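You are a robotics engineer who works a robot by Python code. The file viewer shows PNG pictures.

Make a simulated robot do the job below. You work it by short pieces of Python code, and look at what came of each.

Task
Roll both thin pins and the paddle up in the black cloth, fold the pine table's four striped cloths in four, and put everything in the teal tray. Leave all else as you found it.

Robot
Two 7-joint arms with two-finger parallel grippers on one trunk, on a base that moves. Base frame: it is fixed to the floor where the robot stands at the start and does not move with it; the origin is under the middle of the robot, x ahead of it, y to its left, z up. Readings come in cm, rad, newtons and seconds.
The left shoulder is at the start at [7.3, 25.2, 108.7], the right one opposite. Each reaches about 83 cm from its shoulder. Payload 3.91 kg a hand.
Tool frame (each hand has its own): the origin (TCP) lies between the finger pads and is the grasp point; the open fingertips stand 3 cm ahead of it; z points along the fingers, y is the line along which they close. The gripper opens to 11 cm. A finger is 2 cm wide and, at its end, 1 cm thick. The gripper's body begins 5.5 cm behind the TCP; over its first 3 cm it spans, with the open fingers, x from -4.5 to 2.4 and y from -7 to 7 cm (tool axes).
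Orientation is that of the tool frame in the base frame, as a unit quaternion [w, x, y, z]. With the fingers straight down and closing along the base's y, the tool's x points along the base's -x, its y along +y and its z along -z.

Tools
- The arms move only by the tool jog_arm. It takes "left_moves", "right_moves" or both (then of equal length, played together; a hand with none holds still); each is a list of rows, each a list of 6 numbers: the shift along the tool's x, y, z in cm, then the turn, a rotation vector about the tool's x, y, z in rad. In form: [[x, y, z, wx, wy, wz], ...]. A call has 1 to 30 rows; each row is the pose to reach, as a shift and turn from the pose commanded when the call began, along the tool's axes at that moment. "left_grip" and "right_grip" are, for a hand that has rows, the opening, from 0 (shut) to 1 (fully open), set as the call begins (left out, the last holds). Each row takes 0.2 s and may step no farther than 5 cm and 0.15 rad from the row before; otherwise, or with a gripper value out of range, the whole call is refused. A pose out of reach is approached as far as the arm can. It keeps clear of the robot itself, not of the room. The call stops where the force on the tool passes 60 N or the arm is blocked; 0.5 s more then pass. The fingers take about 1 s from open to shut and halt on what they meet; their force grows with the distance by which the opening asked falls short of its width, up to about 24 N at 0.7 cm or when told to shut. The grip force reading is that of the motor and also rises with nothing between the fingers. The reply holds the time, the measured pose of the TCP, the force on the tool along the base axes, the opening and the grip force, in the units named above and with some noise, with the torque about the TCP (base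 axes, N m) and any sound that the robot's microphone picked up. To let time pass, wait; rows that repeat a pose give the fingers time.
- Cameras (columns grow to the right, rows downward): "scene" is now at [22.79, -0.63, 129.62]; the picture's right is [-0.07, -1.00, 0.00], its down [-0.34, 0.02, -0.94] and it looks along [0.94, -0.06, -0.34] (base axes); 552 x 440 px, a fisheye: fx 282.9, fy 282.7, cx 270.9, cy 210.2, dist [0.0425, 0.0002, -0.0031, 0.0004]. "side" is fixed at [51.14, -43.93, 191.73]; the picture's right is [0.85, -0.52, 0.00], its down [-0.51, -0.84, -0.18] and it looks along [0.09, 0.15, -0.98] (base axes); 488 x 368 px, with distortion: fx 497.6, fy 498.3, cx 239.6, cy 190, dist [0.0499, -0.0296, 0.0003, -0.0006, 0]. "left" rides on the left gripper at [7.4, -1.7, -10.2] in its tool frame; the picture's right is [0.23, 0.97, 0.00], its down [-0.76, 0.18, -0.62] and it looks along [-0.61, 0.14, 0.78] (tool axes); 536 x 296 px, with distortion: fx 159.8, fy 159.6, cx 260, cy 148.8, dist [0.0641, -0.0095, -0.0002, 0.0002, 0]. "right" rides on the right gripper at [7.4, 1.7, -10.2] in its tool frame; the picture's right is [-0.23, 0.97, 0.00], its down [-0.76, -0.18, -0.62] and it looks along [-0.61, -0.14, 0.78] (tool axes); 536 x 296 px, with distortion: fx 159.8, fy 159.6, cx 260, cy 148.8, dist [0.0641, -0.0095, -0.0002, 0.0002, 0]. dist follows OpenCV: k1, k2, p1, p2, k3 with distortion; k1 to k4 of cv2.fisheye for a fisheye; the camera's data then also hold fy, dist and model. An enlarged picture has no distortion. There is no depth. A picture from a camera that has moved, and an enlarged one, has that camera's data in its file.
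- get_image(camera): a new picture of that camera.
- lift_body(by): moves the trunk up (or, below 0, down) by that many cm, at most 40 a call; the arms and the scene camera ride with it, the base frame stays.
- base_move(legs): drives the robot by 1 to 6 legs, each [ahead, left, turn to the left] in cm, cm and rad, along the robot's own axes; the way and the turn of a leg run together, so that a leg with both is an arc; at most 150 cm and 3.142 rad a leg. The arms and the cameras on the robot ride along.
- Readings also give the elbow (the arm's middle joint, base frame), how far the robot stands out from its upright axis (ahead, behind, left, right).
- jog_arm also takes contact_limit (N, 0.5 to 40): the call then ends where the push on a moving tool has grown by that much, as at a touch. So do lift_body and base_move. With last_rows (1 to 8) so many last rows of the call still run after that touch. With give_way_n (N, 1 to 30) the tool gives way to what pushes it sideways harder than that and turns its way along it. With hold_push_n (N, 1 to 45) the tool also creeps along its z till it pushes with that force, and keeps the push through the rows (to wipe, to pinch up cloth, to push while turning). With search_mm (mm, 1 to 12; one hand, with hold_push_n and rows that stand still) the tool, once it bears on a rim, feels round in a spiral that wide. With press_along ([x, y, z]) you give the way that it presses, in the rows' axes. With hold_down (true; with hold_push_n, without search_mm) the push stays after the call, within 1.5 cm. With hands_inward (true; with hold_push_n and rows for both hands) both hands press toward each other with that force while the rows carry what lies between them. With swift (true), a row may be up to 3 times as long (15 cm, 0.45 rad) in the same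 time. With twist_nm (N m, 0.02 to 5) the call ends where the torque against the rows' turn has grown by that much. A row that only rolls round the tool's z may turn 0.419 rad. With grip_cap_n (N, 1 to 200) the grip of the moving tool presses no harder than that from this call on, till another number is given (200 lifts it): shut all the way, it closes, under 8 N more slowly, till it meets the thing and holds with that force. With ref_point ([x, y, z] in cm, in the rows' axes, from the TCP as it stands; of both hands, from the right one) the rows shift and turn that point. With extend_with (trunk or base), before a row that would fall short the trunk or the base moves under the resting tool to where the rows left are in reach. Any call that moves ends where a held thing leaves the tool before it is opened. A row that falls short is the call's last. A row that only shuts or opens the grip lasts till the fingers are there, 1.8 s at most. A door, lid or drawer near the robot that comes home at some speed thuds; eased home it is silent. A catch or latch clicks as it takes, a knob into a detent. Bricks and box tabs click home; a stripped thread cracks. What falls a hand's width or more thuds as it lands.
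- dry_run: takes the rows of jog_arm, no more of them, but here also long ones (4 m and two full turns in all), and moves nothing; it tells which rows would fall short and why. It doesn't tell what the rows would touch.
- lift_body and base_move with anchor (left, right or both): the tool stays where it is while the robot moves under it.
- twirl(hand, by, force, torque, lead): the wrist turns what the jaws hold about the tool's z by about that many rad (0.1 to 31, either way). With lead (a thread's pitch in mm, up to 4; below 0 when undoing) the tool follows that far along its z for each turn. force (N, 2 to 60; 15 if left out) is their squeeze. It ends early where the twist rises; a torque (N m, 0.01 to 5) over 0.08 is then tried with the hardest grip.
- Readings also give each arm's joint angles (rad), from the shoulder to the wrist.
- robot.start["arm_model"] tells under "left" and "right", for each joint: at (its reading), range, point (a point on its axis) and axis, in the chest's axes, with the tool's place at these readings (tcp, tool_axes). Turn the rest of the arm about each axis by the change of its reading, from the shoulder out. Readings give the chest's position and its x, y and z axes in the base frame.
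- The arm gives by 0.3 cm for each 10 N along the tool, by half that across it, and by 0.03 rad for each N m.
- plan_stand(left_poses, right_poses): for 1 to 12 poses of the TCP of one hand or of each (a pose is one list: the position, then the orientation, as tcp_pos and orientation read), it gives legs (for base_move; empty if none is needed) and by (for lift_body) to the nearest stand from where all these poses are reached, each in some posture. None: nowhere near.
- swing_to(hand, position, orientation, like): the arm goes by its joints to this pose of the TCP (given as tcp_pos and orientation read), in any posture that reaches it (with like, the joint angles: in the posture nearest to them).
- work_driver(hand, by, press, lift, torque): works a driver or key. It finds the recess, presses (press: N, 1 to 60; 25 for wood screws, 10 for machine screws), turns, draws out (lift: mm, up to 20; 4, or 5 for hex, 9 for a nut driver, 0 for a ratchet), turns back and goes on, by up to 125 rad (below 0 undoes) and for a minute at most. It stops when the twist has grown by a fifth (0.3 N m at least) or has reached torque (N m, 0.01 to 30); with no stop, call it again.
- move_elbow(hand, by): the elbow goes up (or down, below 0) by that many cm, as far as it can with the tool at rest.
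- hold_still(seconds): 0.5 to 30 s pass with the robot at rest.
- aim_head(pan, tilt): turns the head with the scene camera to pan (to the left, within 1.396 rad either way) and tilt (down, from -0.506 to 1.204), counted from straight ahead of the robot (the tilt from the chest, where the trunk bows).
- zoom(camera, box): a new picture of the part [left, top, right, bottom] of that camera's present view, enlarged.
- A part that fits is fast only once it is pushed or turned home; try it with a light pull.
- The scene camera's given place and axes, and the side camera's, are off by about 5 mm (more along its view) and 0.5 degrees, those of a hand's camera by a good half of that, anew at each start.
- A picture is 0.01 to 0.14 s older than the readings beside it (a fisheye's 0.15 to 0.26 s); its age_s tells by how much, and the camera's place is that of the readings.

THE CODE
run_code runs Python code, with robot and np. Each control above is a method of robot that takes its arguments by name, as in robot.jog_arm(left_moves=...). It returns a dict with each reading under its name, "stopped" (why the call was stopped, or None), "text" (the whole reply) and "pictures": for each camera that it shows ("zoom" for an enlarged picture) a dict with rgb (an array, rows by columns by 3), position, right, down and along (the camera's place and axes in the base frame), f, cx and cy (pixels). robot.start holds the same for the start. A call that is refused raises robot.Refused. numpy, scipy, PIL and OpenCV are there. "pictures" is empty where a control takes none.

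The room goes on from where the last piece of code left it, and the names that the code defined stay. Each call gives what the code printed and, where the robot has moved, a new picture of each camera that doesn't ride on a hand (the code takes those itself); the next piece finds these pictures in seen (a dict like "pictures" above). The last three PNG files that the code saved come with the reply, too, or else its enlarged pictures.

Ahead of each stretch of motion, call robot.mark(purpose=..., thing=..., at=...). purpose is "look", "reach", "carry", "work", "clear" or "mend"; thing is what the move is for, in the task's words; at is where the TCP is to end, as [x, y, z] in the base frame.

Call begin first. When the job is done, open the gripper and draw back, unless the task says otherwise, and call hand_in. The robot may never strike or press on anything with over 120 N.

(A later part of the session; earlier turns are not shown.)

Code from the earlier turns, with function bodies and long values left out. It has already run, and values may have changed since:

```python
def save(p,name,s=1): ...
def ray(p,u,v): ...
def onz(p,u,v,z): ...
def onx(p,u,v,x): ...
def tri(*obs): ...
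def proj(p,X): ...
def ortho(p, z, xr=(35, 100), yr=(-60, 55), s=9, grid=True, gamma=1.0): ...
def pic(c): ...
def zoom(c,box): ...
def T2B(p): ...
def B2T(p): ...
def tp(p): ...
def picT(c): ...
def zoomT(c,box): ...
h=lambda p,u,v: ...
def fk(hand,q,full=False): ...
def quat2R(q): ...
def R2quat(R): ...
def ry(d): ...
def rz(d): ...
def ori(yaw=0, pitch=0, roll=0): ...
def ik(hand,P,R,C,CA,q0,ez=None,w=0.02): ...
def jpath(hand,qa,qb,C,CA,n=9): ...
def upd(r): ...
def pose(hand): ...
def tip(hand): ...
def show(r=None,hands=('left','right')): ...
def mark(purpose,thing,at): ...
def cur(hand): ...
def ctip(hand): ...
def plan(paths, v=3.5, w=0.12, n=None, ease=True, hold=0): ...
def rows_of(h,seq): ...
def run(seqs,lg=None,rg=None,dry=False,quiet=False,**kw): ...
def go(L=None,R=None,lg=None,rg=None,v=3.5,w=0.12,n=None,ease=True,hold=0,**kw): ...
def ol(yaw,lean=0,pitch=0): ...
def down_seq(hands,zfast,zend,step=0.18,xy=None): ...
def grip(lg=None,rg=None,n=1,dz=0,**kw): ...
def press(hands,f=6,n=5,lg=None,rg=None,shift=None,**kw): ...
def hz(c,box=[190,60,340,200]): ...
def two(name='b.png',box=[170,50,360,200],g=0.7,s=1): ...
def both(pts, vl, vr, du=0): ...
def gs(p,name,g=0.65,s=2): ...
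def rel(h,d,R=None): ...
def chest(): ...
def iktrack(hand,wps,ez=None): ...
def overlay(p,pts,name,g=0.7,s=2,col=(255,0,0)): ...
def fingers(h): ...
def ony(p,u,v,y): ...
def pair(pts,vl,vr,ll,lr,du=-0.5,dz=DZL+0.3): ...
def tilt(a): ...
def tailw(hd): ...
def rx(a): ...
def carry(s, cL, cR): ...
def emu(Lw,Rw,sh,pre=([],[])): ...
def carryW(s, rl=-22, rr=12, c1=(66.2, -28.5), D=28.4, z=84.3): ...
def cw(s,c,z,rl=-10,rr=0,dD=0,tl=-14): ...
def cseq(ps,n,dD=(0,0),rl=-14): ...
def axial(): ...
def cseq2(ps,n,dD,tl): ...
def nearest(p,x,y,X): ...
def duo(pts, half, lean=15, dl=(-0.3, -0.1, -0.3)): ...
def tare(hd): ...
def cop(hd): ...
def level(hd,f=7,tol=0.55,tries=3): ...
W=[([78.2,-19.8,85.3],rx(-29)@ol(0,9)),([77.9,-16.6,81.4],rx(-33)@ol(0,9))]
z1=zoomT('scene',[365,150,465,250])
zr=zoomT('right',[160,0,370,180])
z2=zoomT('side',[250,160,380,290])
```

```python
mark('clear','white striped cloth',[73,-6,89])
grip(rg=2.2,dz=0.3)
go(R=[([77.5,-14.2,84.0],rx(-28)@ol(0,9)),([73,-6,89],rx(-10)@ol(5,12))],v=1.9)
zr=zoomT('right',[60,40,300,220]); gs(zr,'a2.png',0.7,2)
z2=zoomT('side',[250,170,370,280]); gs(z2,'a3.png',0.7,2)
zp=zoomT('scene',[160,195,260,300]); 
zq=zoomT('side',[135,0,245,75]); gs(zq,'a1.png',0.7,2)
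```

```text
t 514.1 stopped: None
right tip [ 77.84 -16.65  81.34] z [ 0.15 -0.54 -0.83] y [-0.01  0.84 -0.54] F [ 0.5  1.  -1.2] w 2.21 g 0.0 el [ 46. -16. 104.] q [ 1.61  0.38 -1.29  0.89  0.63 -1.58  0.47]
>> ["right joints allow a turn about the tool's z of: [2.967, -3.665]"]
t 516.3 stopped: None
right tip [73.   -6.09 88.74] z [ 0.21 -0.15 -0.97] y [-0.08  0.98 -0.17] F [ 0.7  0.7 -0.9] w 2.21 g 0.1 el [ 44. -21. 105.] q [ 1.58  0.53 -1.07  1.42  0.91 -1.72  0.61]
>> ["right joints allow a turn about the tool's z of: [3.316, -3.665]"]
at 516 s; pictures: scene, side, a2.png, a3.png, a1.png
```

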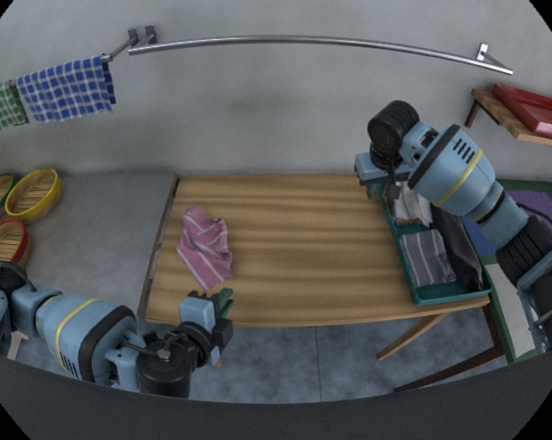

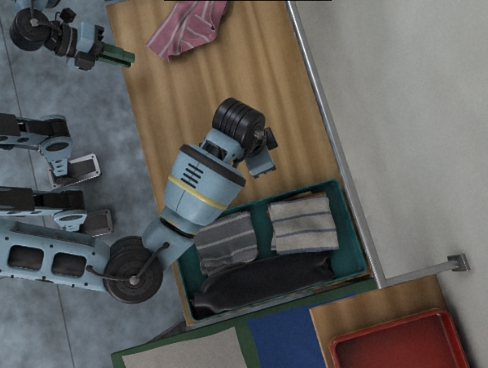

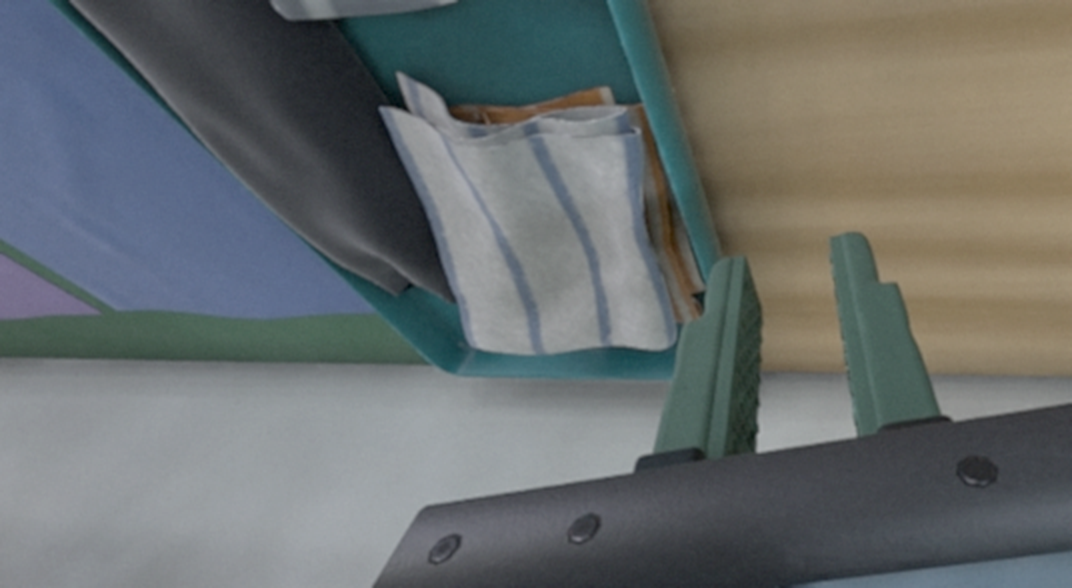

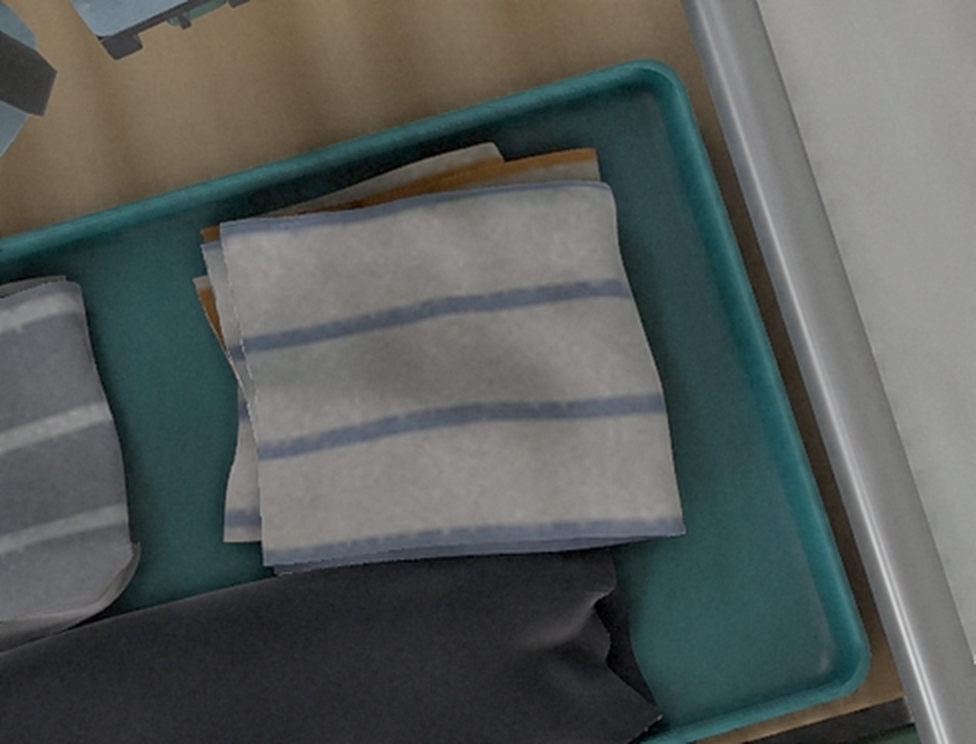

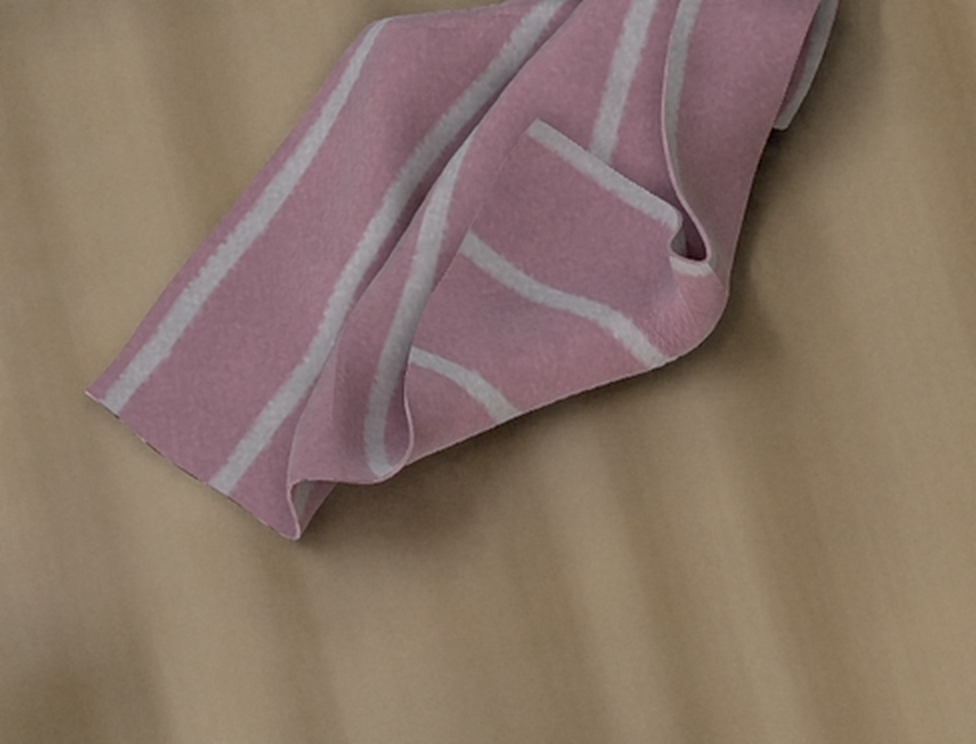

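```python
P=dict(B=((455,400),(527,131)),B2=((452,386),(537,120)),s6=((545,497),(465,240)),s5=((663,567),(410,355)),s4=((810,615),(382,475)),s3=((795,757),(300,485)),knee=((812,782),(297,540)),s2=((710,868),(220,490)),s1=((545,970),(112,410)),A=((521,988),(86,392)),leftfold=((222,558),(372,22)),Bside=((512,367),(603,165)),loop=((712,240),(708,258)))
for k,(a,b) in P.items(): print(k,tri(h(zp,*a),h(zq,*b)))
gs(zp,'a1.png',0.7,2)
zl=zoomT('left',[220,0,380,90]); gs(zl,'a2.png',0.7,2)
```

```text
B (array([67.91, 35.83, 79.58]), [0.05, 0.05])
B2 (array([68.24, 35.95, 79.72]), [0.02, 0.02])
s6 (array([65.46, 33.4 , 79.12]), [0.04, 0.04])
s5 (array([63.16, 30.26, 79.69]), [0.07, 0.07])
s4 (array([61.53, 26.75, 80.3 ]), [0.04, 0.04])
s3 (array([59.12, 27.35, 78.89]), [0.4, 0.4])
knee (array([58.81, 26.74, 77.83]), [0.01, 0.01])
s2 (array([57.08, 28.93, 77.28]), [0.07, 0.07])
s1 (array([54.79, 32.18, 77.09]), [0.03, 0.03])
A (array([54.23, 32.58, 77.55]), [0.11, 0.11])
leftfold (array([64.67, 41.14, 77.82]), [0.02, 0.02])
Bside (array([69.76, 34.97, 78.4 ]), [0.07, 0.07])
loop (array([71.54, 29.95, 81.18]), [0.02, 0.02])
at 516 s; pictures: a1.png, a2.png
```

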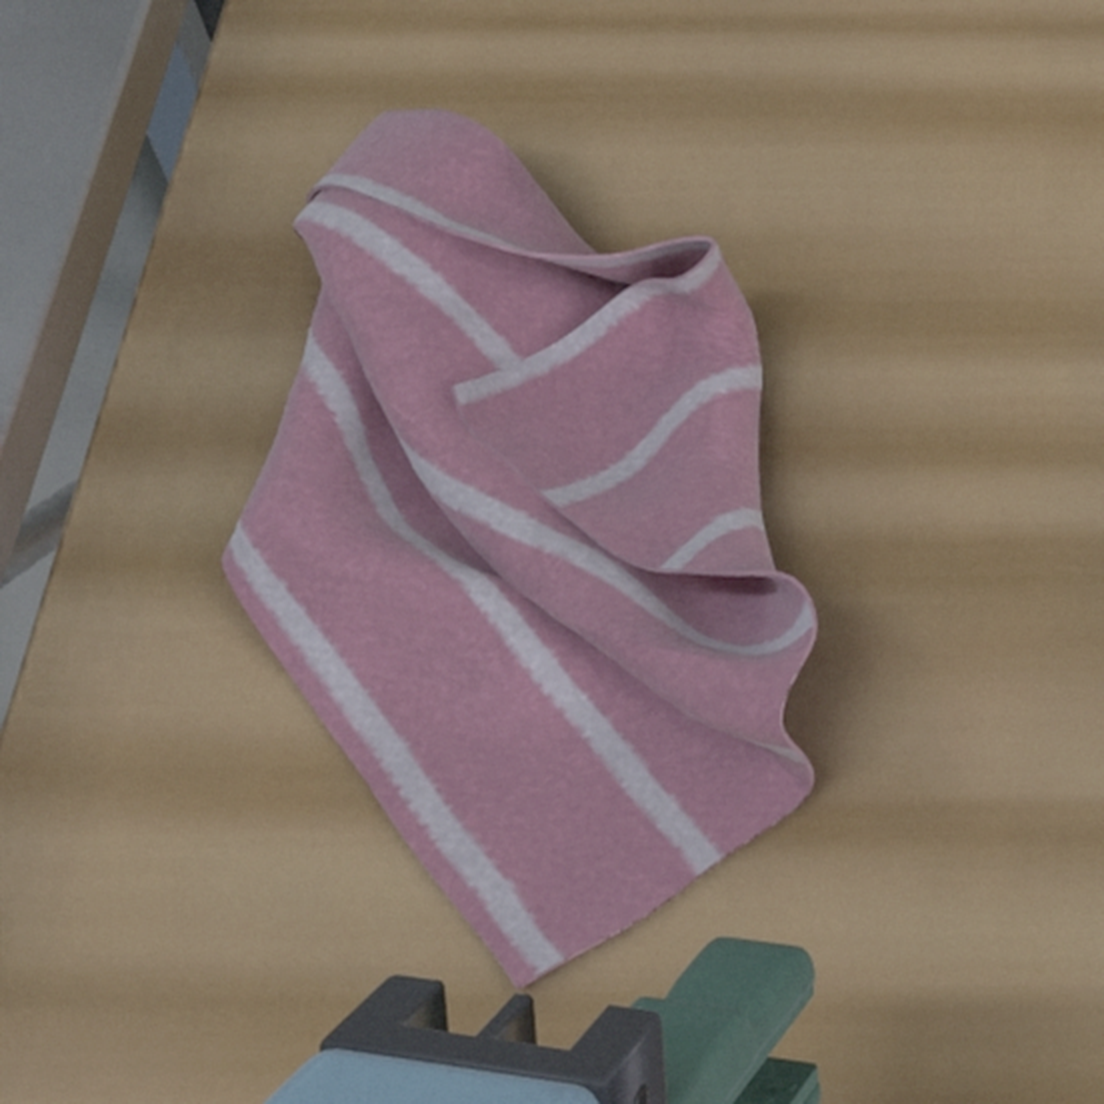

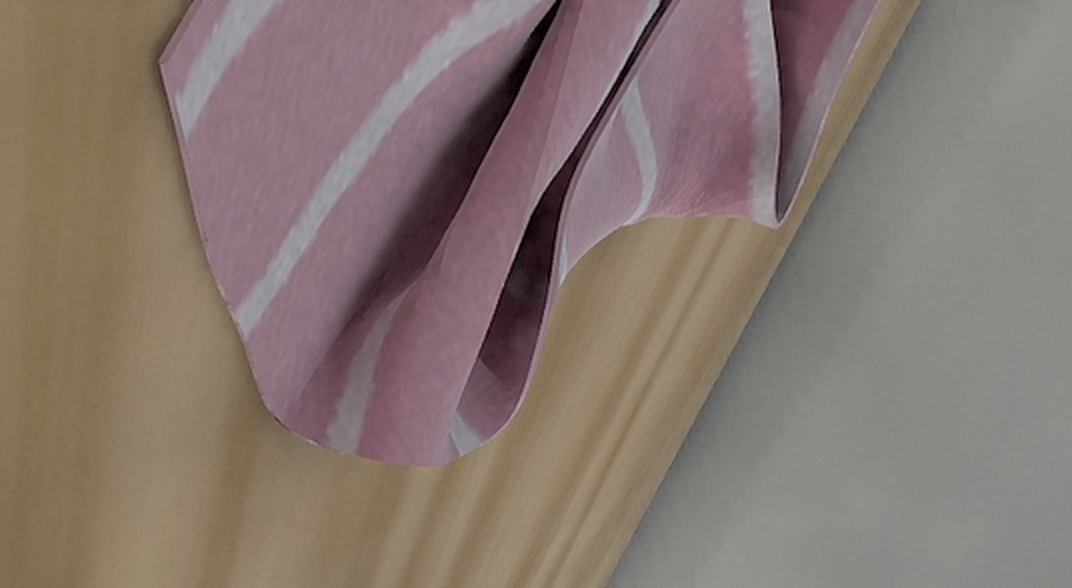

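```python
print('A',onz(*h(zp,521,988),78.25),'s2',onz(*h(zp,710,868),78.25),'leftfold',onz(*h(zp,222,558),78.4))
print('edge',[onz(picT('scene'),x,y,78.1) for x,y in [(200,323),(260,324)]])
R0=rz(5)@ol(-90,0,52); R1=rz(-5)@ol(-90,0,55); Rg=rz(10)@ol(-90,0,72)
LW=[([56.5,31,82.5],rz(2)@ol(-90,5,53)),([59.2,32.5,79.7],R0),([49,34.5,78.8],R1),([43,34,81],rz(5)@ol(-90,0,65)),([43.5,34,78.3],Rg),([45.5,34.4,77.8],Rg)]
print(emu(LW,None,(0,0)))
for p,R in LW:
    w=np.array(p)-22*R[:,2]; print(w.round(1),np.linalg.norm(w-[16.7,43,116.7]).round(1))
```

```text
A [53.84 32.3  78.25] s2 [56.54 28.68 78.25] leftfold [64.28 40.88 78.4 ]
edge [array([46.91, 32.61, 78.1 ]), array([47.12, 20.55, 78.1 ])]
every row is in reach
[38.9 32.3 95.7] 32.4
[41.9 31.  93.2] 36.5
[31.  36.1 91.4] 29.9
[23.1 32.3 90.3] 29.2
[22.9 30.4 85.1] 34.6
[24.9 30.8 84.6] 35.3
at 516 s; pictures: scene, side
```

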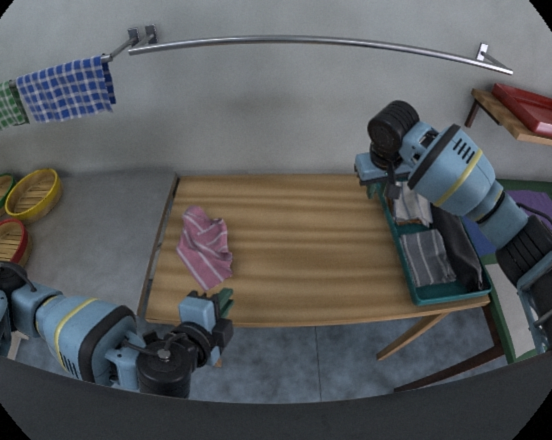

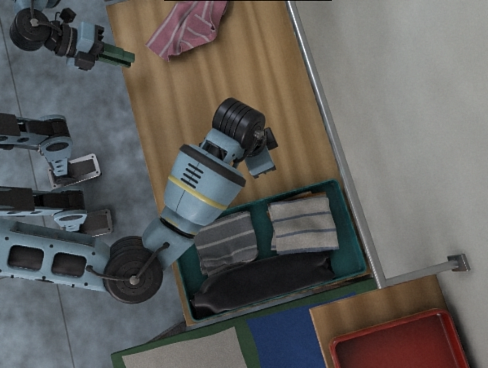

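```python
R0=rz(5)@ol(-90,0,42); R1=rz(-5)@ol(-90,0,48)
mark('reach','pink striped cloth',[59,32.2,78.8])
go(L=[([56.5,30.8,82.3],rz(3)@ol(-90,4,45)),([59.0,32.2,79.5],R0)],v=2.4,lg=0.6)
tare('left')
press(['left'],5,5)
print(cop('left'))
gs(picT('left'),'a1.png',0.7,2)
zp2=zoomT('scene',[160,210,260,330]); gs(zp2,'a2.png',0.7,2)
```

```text
t 518.0 stopped: None
left tip [59.05 32.2  79.57] z [ 0.66  0.06 -0.74] y [0.74 0.06 0.67] F [ 0.3 -0.7  0.7] w 0.59 g 0.0 el [ 42.  61. 103.] q [ 1.54  0.63 -1.75  2.12  0.28 -1.5   0.17]
>> ["left joints allow a turn about the tool's z of: [3.84, -4.189]"]
t 519.3 stopped: None
left tip [58.98 32.22 78.73] z [ 0.66  0.06 -0.75] y [0.74 0.06 0.67] F [ 0.3 -0.6  0.8] w 0.59 g 0.1 el [ 42.  61. 102.] q [ 1.52  0.63 -1.75  2.1   0.27 -1.49  0.18]
>> ["left joints allow a turn about the tool's z of: [3.84, -4.189]"]
(0.37, array([-0.1,  0.2,  0.1]))
at 519 s; pictures: scene, side, a1.png, a2.png
```

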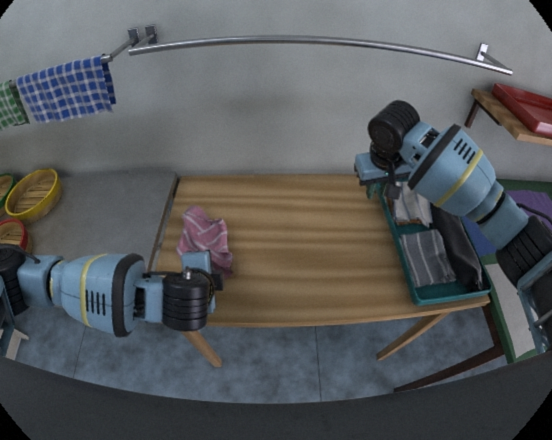

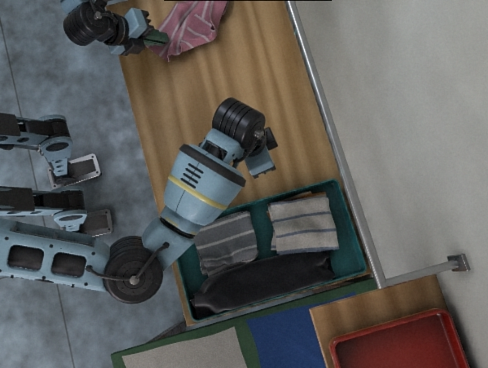

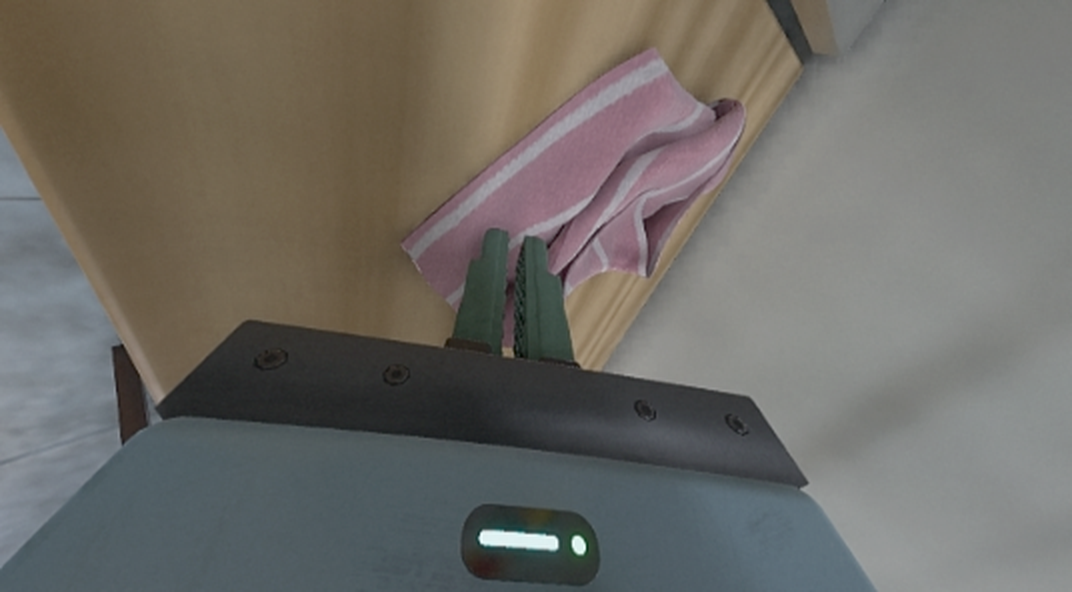

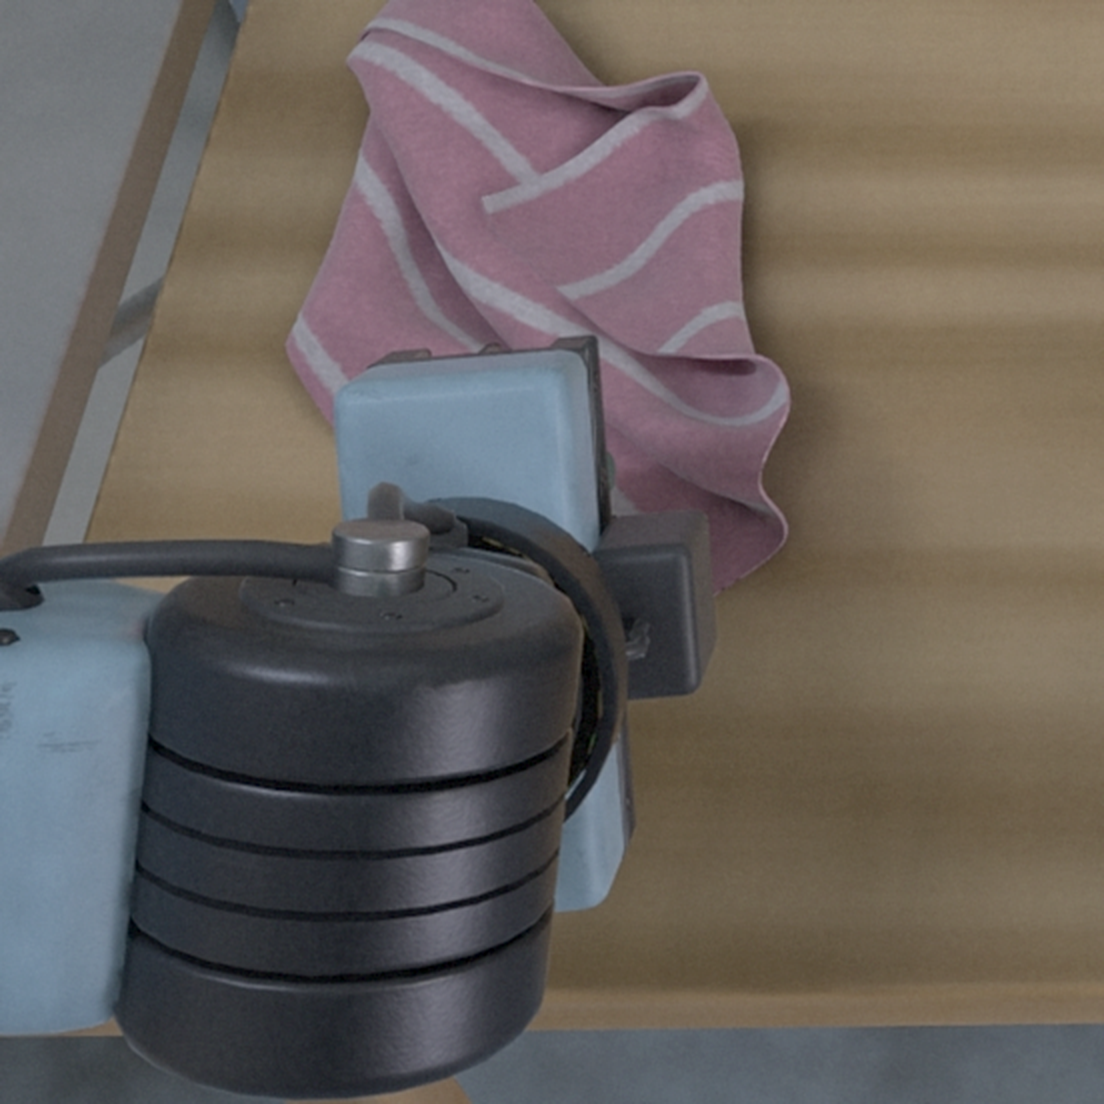

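```python
mark('work','pink striped cloth',[49,34.5,78.5])
t0,Ra=ctip('left'); R1=rz(-5)@ol(-90,0,45)
sq=plan({'left':[([49.0,34.5,t0[2]],R1)]},1.1,0.1)['left']
sq=[cur('left')]*4+sq
pa=Ra.T@np.array([0,0,-1.])
run({'left':sq},hold_push_n=5,press_along=[float(x) for x in pa])
gs(picT('left'),'a1.png',0.7,2)
zp2=zoomT('scene',[150,220,260,340]); gs(zp2,'a2.png',0.7,2)
zq2=zoomT('side',[90,0,230,100]); gs(zq2,'a3.png',0.7,2)
```

```text
t 522.7 stopped: None
left tip [49.13 34.4  78.85] z [ 0.71 -0.06 -0.7 ] y [ 0.7  -0.06  0.71] F [ 1.9 -1.2  7.1] w 0.46 g 0.0 el [ 37.  66. 101.] q [ 1.41  0.81 -1.9   2.4  -0.07 -1.52  0.17]
>> ["left joints allow a turn about the tool's z of: [3.665, -4.363]"]
at 523 s; pictures: scene, side, a1.png, a2.png, a3.png
```

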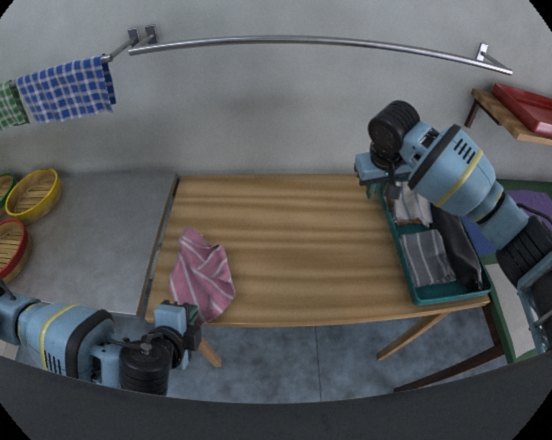

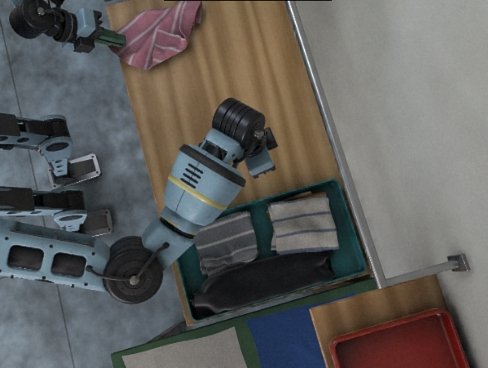

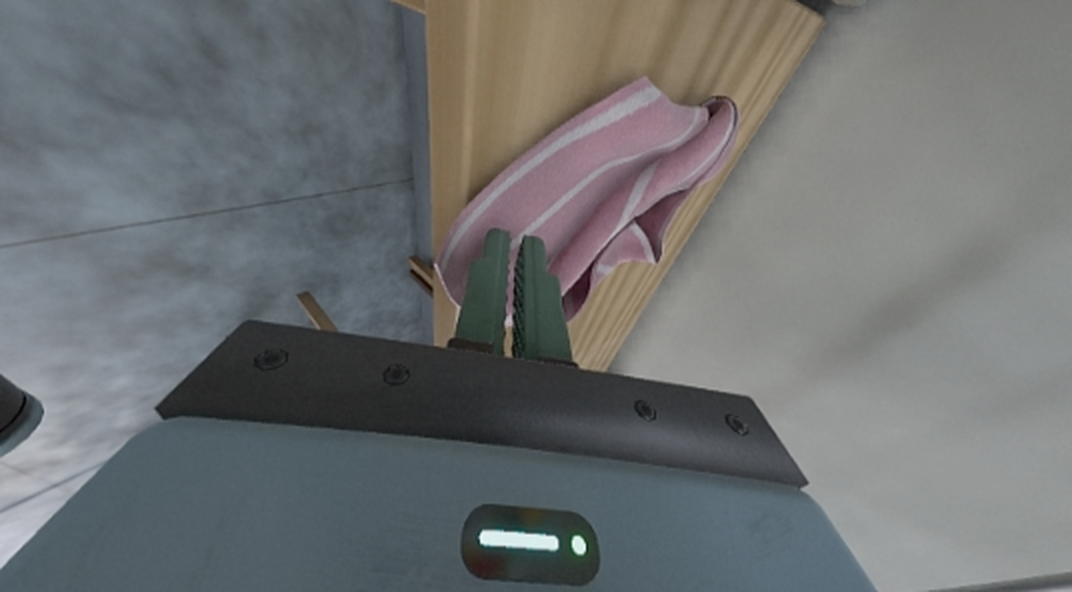

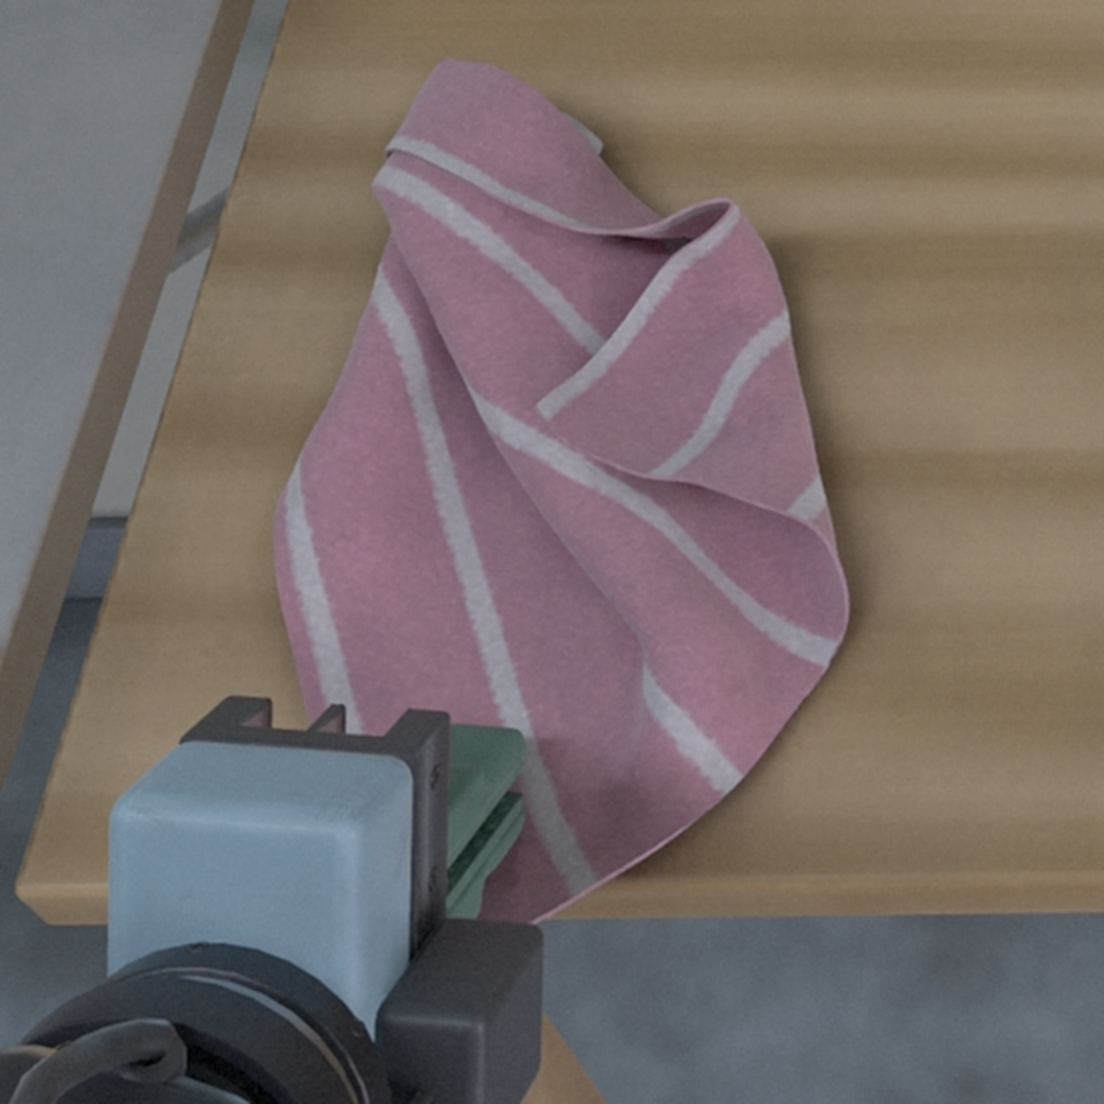

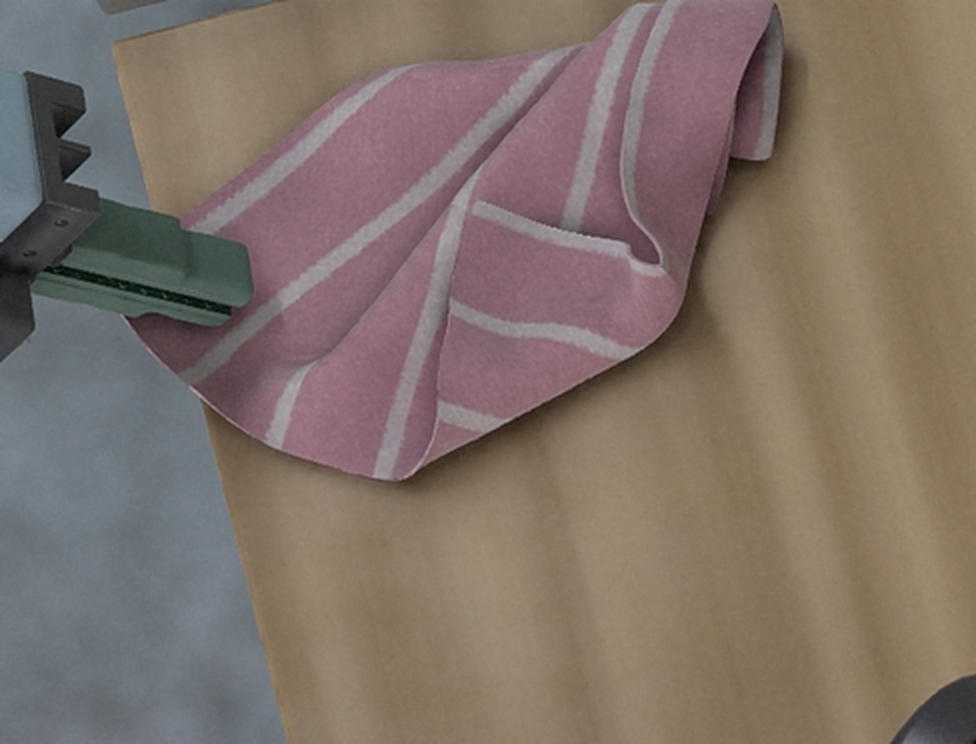

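```python
Rg=rz(6)@ol(-90,0,72)
LW=[([48.3,34.4,80.6],rz(-4)@ol(-90,0,47)),([43.2,34.3,81.2],rz(2)@ol(-90,0,60)),([41.8,34.0,79.2],Rg)]
go(L=LW,v=2,dry=True)
mark('reach','pink striped cloth',[46,34.3,78.2])
go(L=LW[:1],v=1.2,ease=False)
go(L=LW[1:],v=2,lg=3.0)
zl=zoomT('left',[190,40,350,190]); gs(zl,'a1.png',0.7,2)
zp2=zoomT('scene',[160,270,240,350]); gs(zp2,'a2.png',0.7,2)
zq2=zoomT('side',[90,10,160,80]); gs(zq2,'a3.png',0.7,2)
```

```text
every row is in reach
t 523.5 stopped: None
left tip [48.19 34.46 80.25] z [ 0.72 -0.05 -0.69] y [ 0.69 -0.06  0.73] F [ 0.2 -0.8  0.7] w 0.59 g 0.1 el [ 36.  66. 101.] q [ 1.4   0.81 -1.9   2.46 -0.09 -1.59  0.17]
>> ["left joints allow a turn about the tool's z of: [3.84, -4.363]"]
t 525.3 stopped: None
left tip [41.67 34.   78.89] z [ 0.95  0.1  -0.31] y [0.31 0.03 0.95] F [ 0.1 -0.9  1. ] w 2.99 g 0.0 el [30. 61. 91.] q [ 0.97  0.63 -1.99  2.27 -0.93 -1.96  0.21]
>> ["left joints allow a turn about the tool's z of: [3.142, -2.967]"]
at 525 s; pictures: scene, side, a1.png, a2.png, a3.png
```

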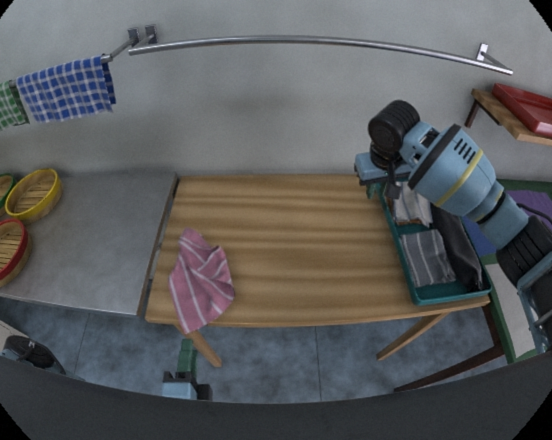

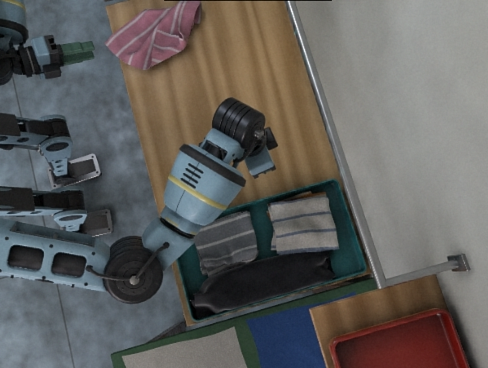

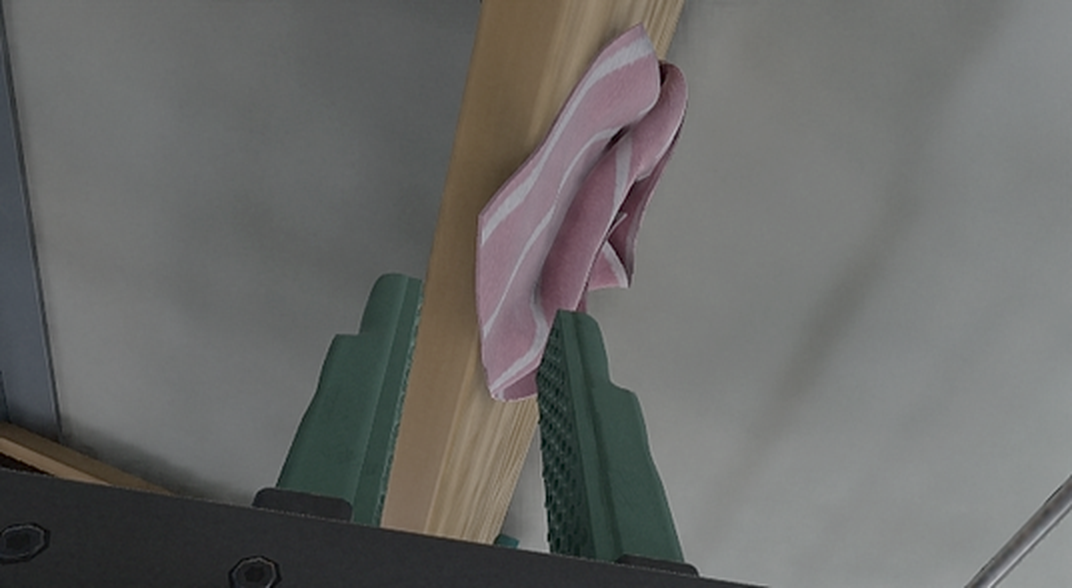

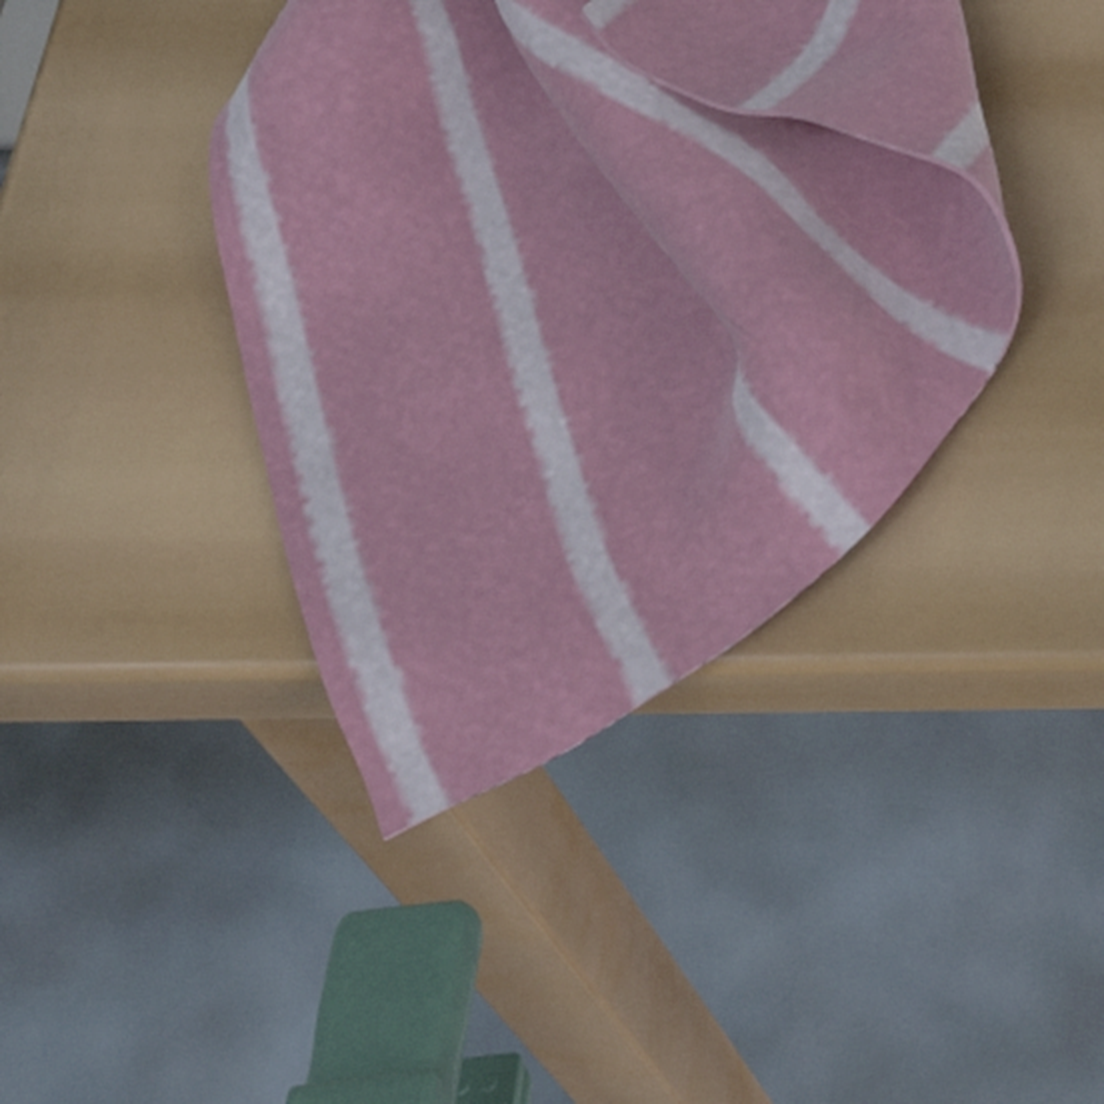

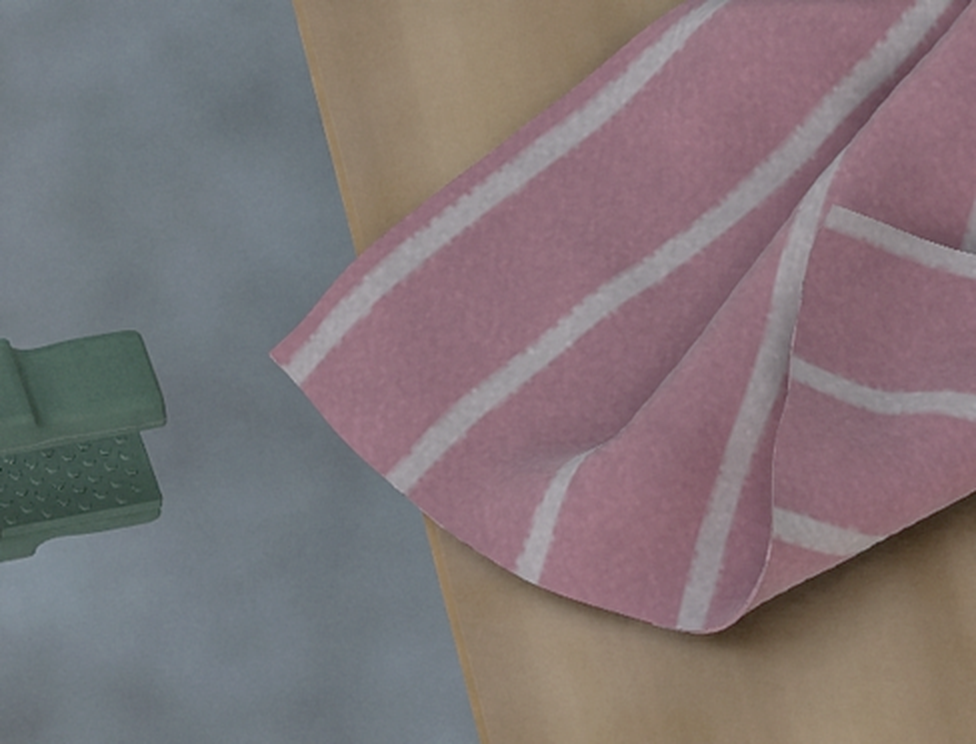

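```python
print('A',tri(h(zp2,385,841),h(zl,478,215)))
print('s2',tri(h(zp2,655,692),h(zl,483,345)))
print('s3',tri(h(zp2,855,540),h(zl,492,392)))
print('side@edge',onz(*h(zp2,322,680),78.2), 'table edge',onz(*h(zp2,150,672),78.0),onz(*h(zp2,900,662),78.0))
# upper fingertip as seen by scene, for offset
t,R_=tip('left'),pose('left')[1] if False else cur('left')[1]
print(proj(zp2,tip('left')+R_[:,1]*2.5)*2)
```

```text
A (array([44.58, 35.53, 77.11]), [0.11, 0.11])
s2 (array([46.6 , 31.2 , 77.85]), [0.26, 0.26])
s3 (array([49.04, 28.21, 78.16]), [0.17, 0.17])
side@edge [46.83 36.89 78.2 ] table edge [47.02 39.85 78.  ] [47.18 27.39 78.  ]
[388.68 914.35]
at 525 s; pictures: none, as the robot has not moved
```

```python
Rg=rz(8)@ol(-90,0,76)
go(L=[([43.8,34.1,77.8],rz(7)@ol(-90,0,73)),([46.45,34.45,77.9],Rg)],v=1.4)
grip(lg=0,n=1)
zl=zoomT('left',[190,40,350,190]); gs(zl,'a1.png',0.7,2)
zp2=zoomT('scene',[160,270,240,350]); gs(zp2,'a2.png',0.7,2)
```

```text
t 526.9 stopped: None
left tip [46.32 34.54 77.55] z [ 0.96  0.13 -0.25] y [0.24 0.03 0.97] F [ 0.  -0.9  0.9] w 2.99 g 0.1 el [27. 62. 90.] q [ 0.85  0.66 -1.75  2.14 -0.97 -1.77  0.19]
>> ["left joints allow a turn about the tool's z of: [3.316, -2.967]"]
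t 527.7 stopped: None
left tip [46.32 34.55 77.57] z [ 0.96  0.13 -0.25] y [0.24 0.03 0.97] F [ 0.1 -0.8  1. ] w 0.19 g 23.8 el [27. 62. 90.] q [ 0.85  0.66 -1.75  2.14 -0.97 -1.77  0.19]
>> ["left joints allow a turn about the tool's z of: [3.316, -2.967]"]
at 528 s; pictures: scene, side, a1.png, a2.png
```

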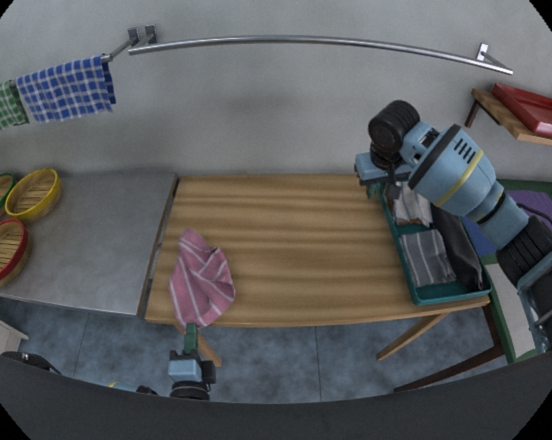

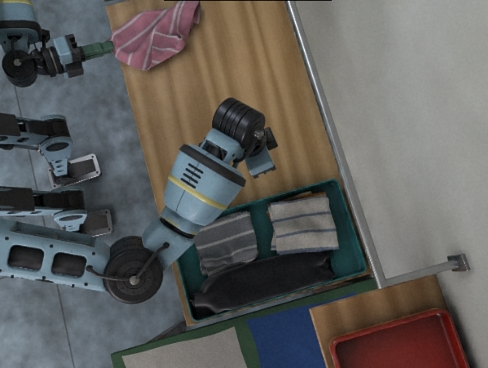

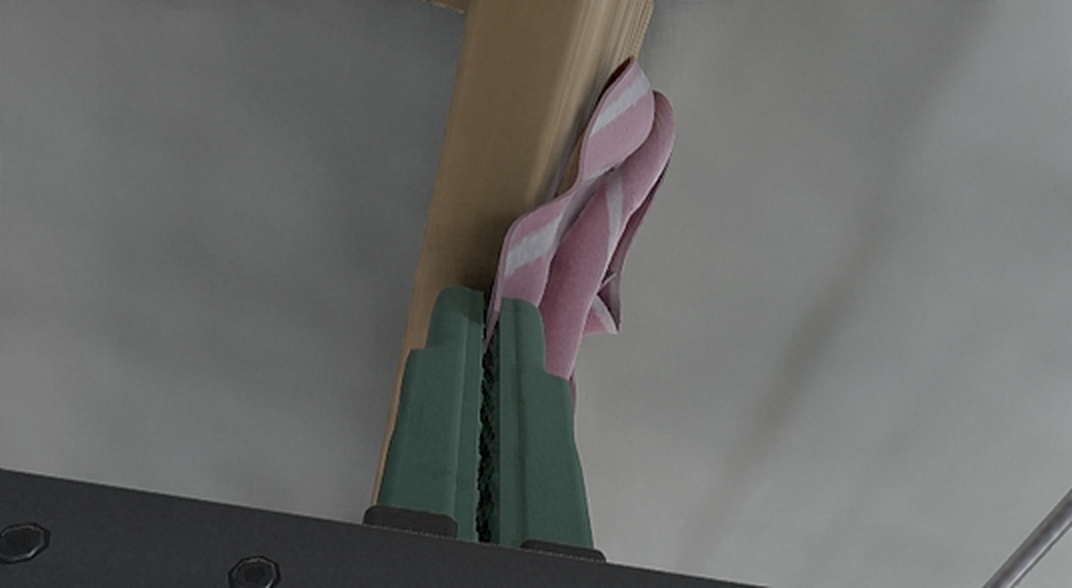

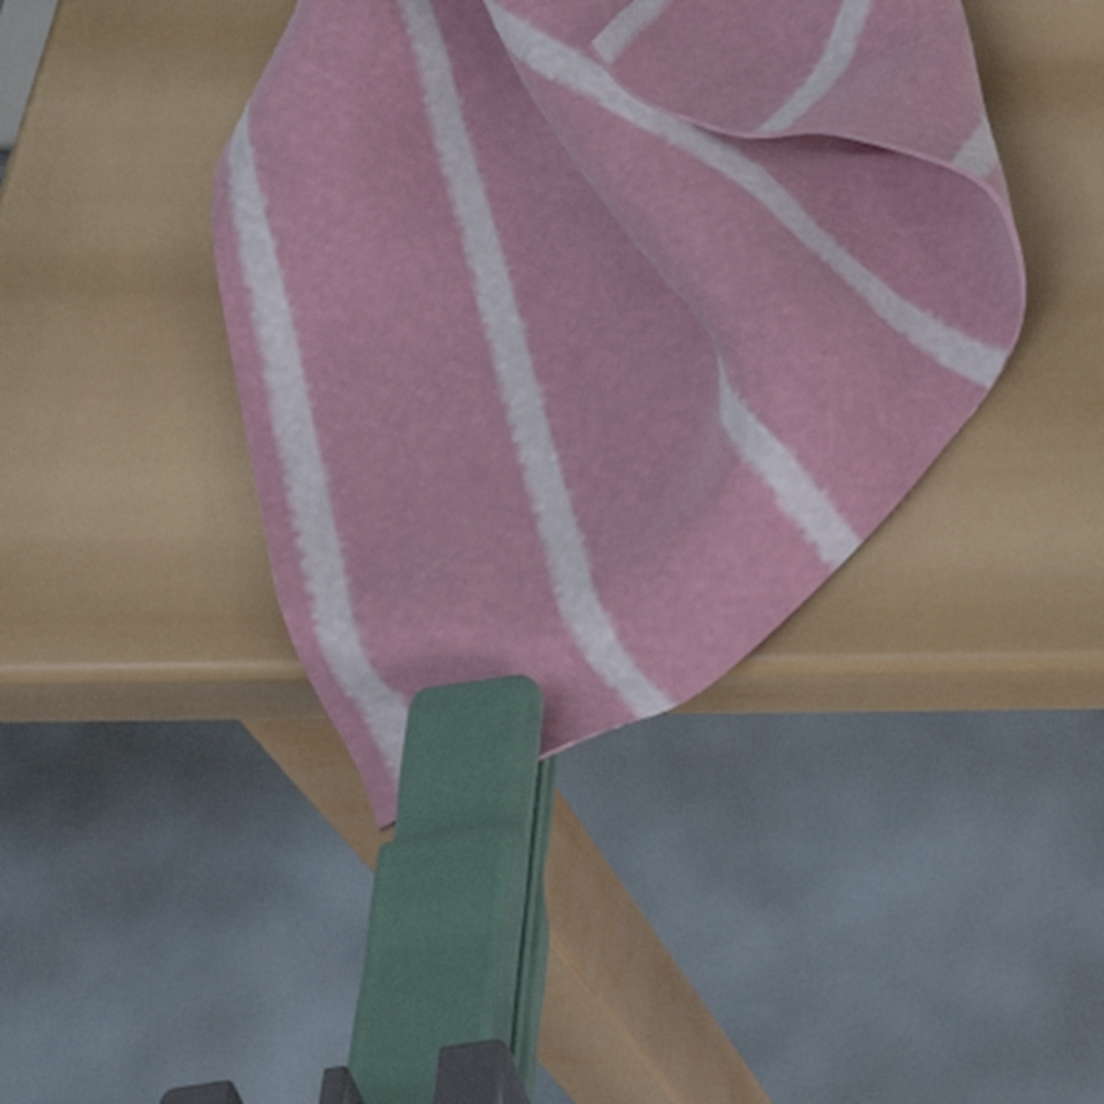

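```python
LW=[([46.8,34.3,82],rz(6)@ol(-90,0,73)),([53,31,95],rz(2)@ol(-90,3,62)),([58,26,107],ol(-90,6,50)),([59,23,113.5],ol(-90,8,45))]
RW=[([72,-5.5,89.5],rx(-6)@ol(14,13)),([67,-3,91],ol(45,18,12)),([62,-1,92],ol(75,28,28)),([60,0,92.5],ol(90,35,35))]
go(L=LW,R=RW,v=3,dry=True)
```

```text
left hand would fall short: row 6, 7, 8, 9, 10, 11, 12, 13, 14, 15, 16, 17 (row 6: joint 4 at its end (1 is at the shoulder); short by 3.0 cm and 0.035 rad; another posture of the arm reaches the last pose; with extend_with the robot looks for a place from which the rows are in reach)
at 528 s; pictures: scene, side
```

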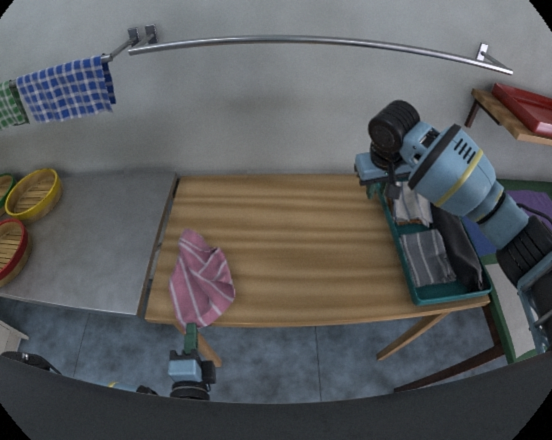

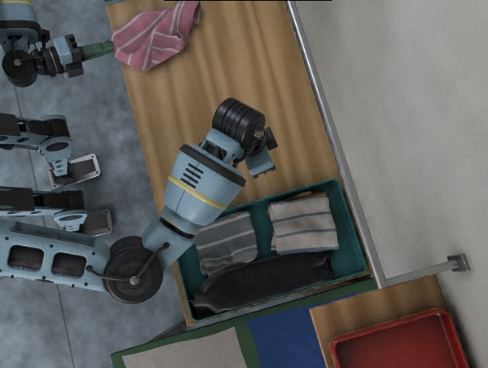

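```python
LW=[([47.2,34.0,82],rz(6)@ol(-90,0,70)),([56,29,93],rz(2)@ol(-90,3,56)),([60.5,24,105],ol(-90,6,46)),([61,21.5,113.5],ol(-90,8,42))]
RW=[([72,-5.8,89.5],rx(-6)@ol(14,13)),([67,-4.5,91],ol(45,18,12)),([63,-3,92],ol(75,28,28)),([61,-2,92.5],ol(90,35,35))]
for p,R in LW:
    w=np.array(p)-22*R[:,2]; print(w.round(1),np.linalg.norm(w-[16.7,43,116.7]).round(1))
go(L=LW,R=RW,v=3,dry=True)
```

```text
[26.6 31.8 89.5] 31.0
[ 37.8  29.5 105.3] 27.5
[ 44.8  26.3 120.2] 32.8
[ 46.4  24.6 129.7] 37.3
every row is in reach
at 528 s; pictures: scene, side
```

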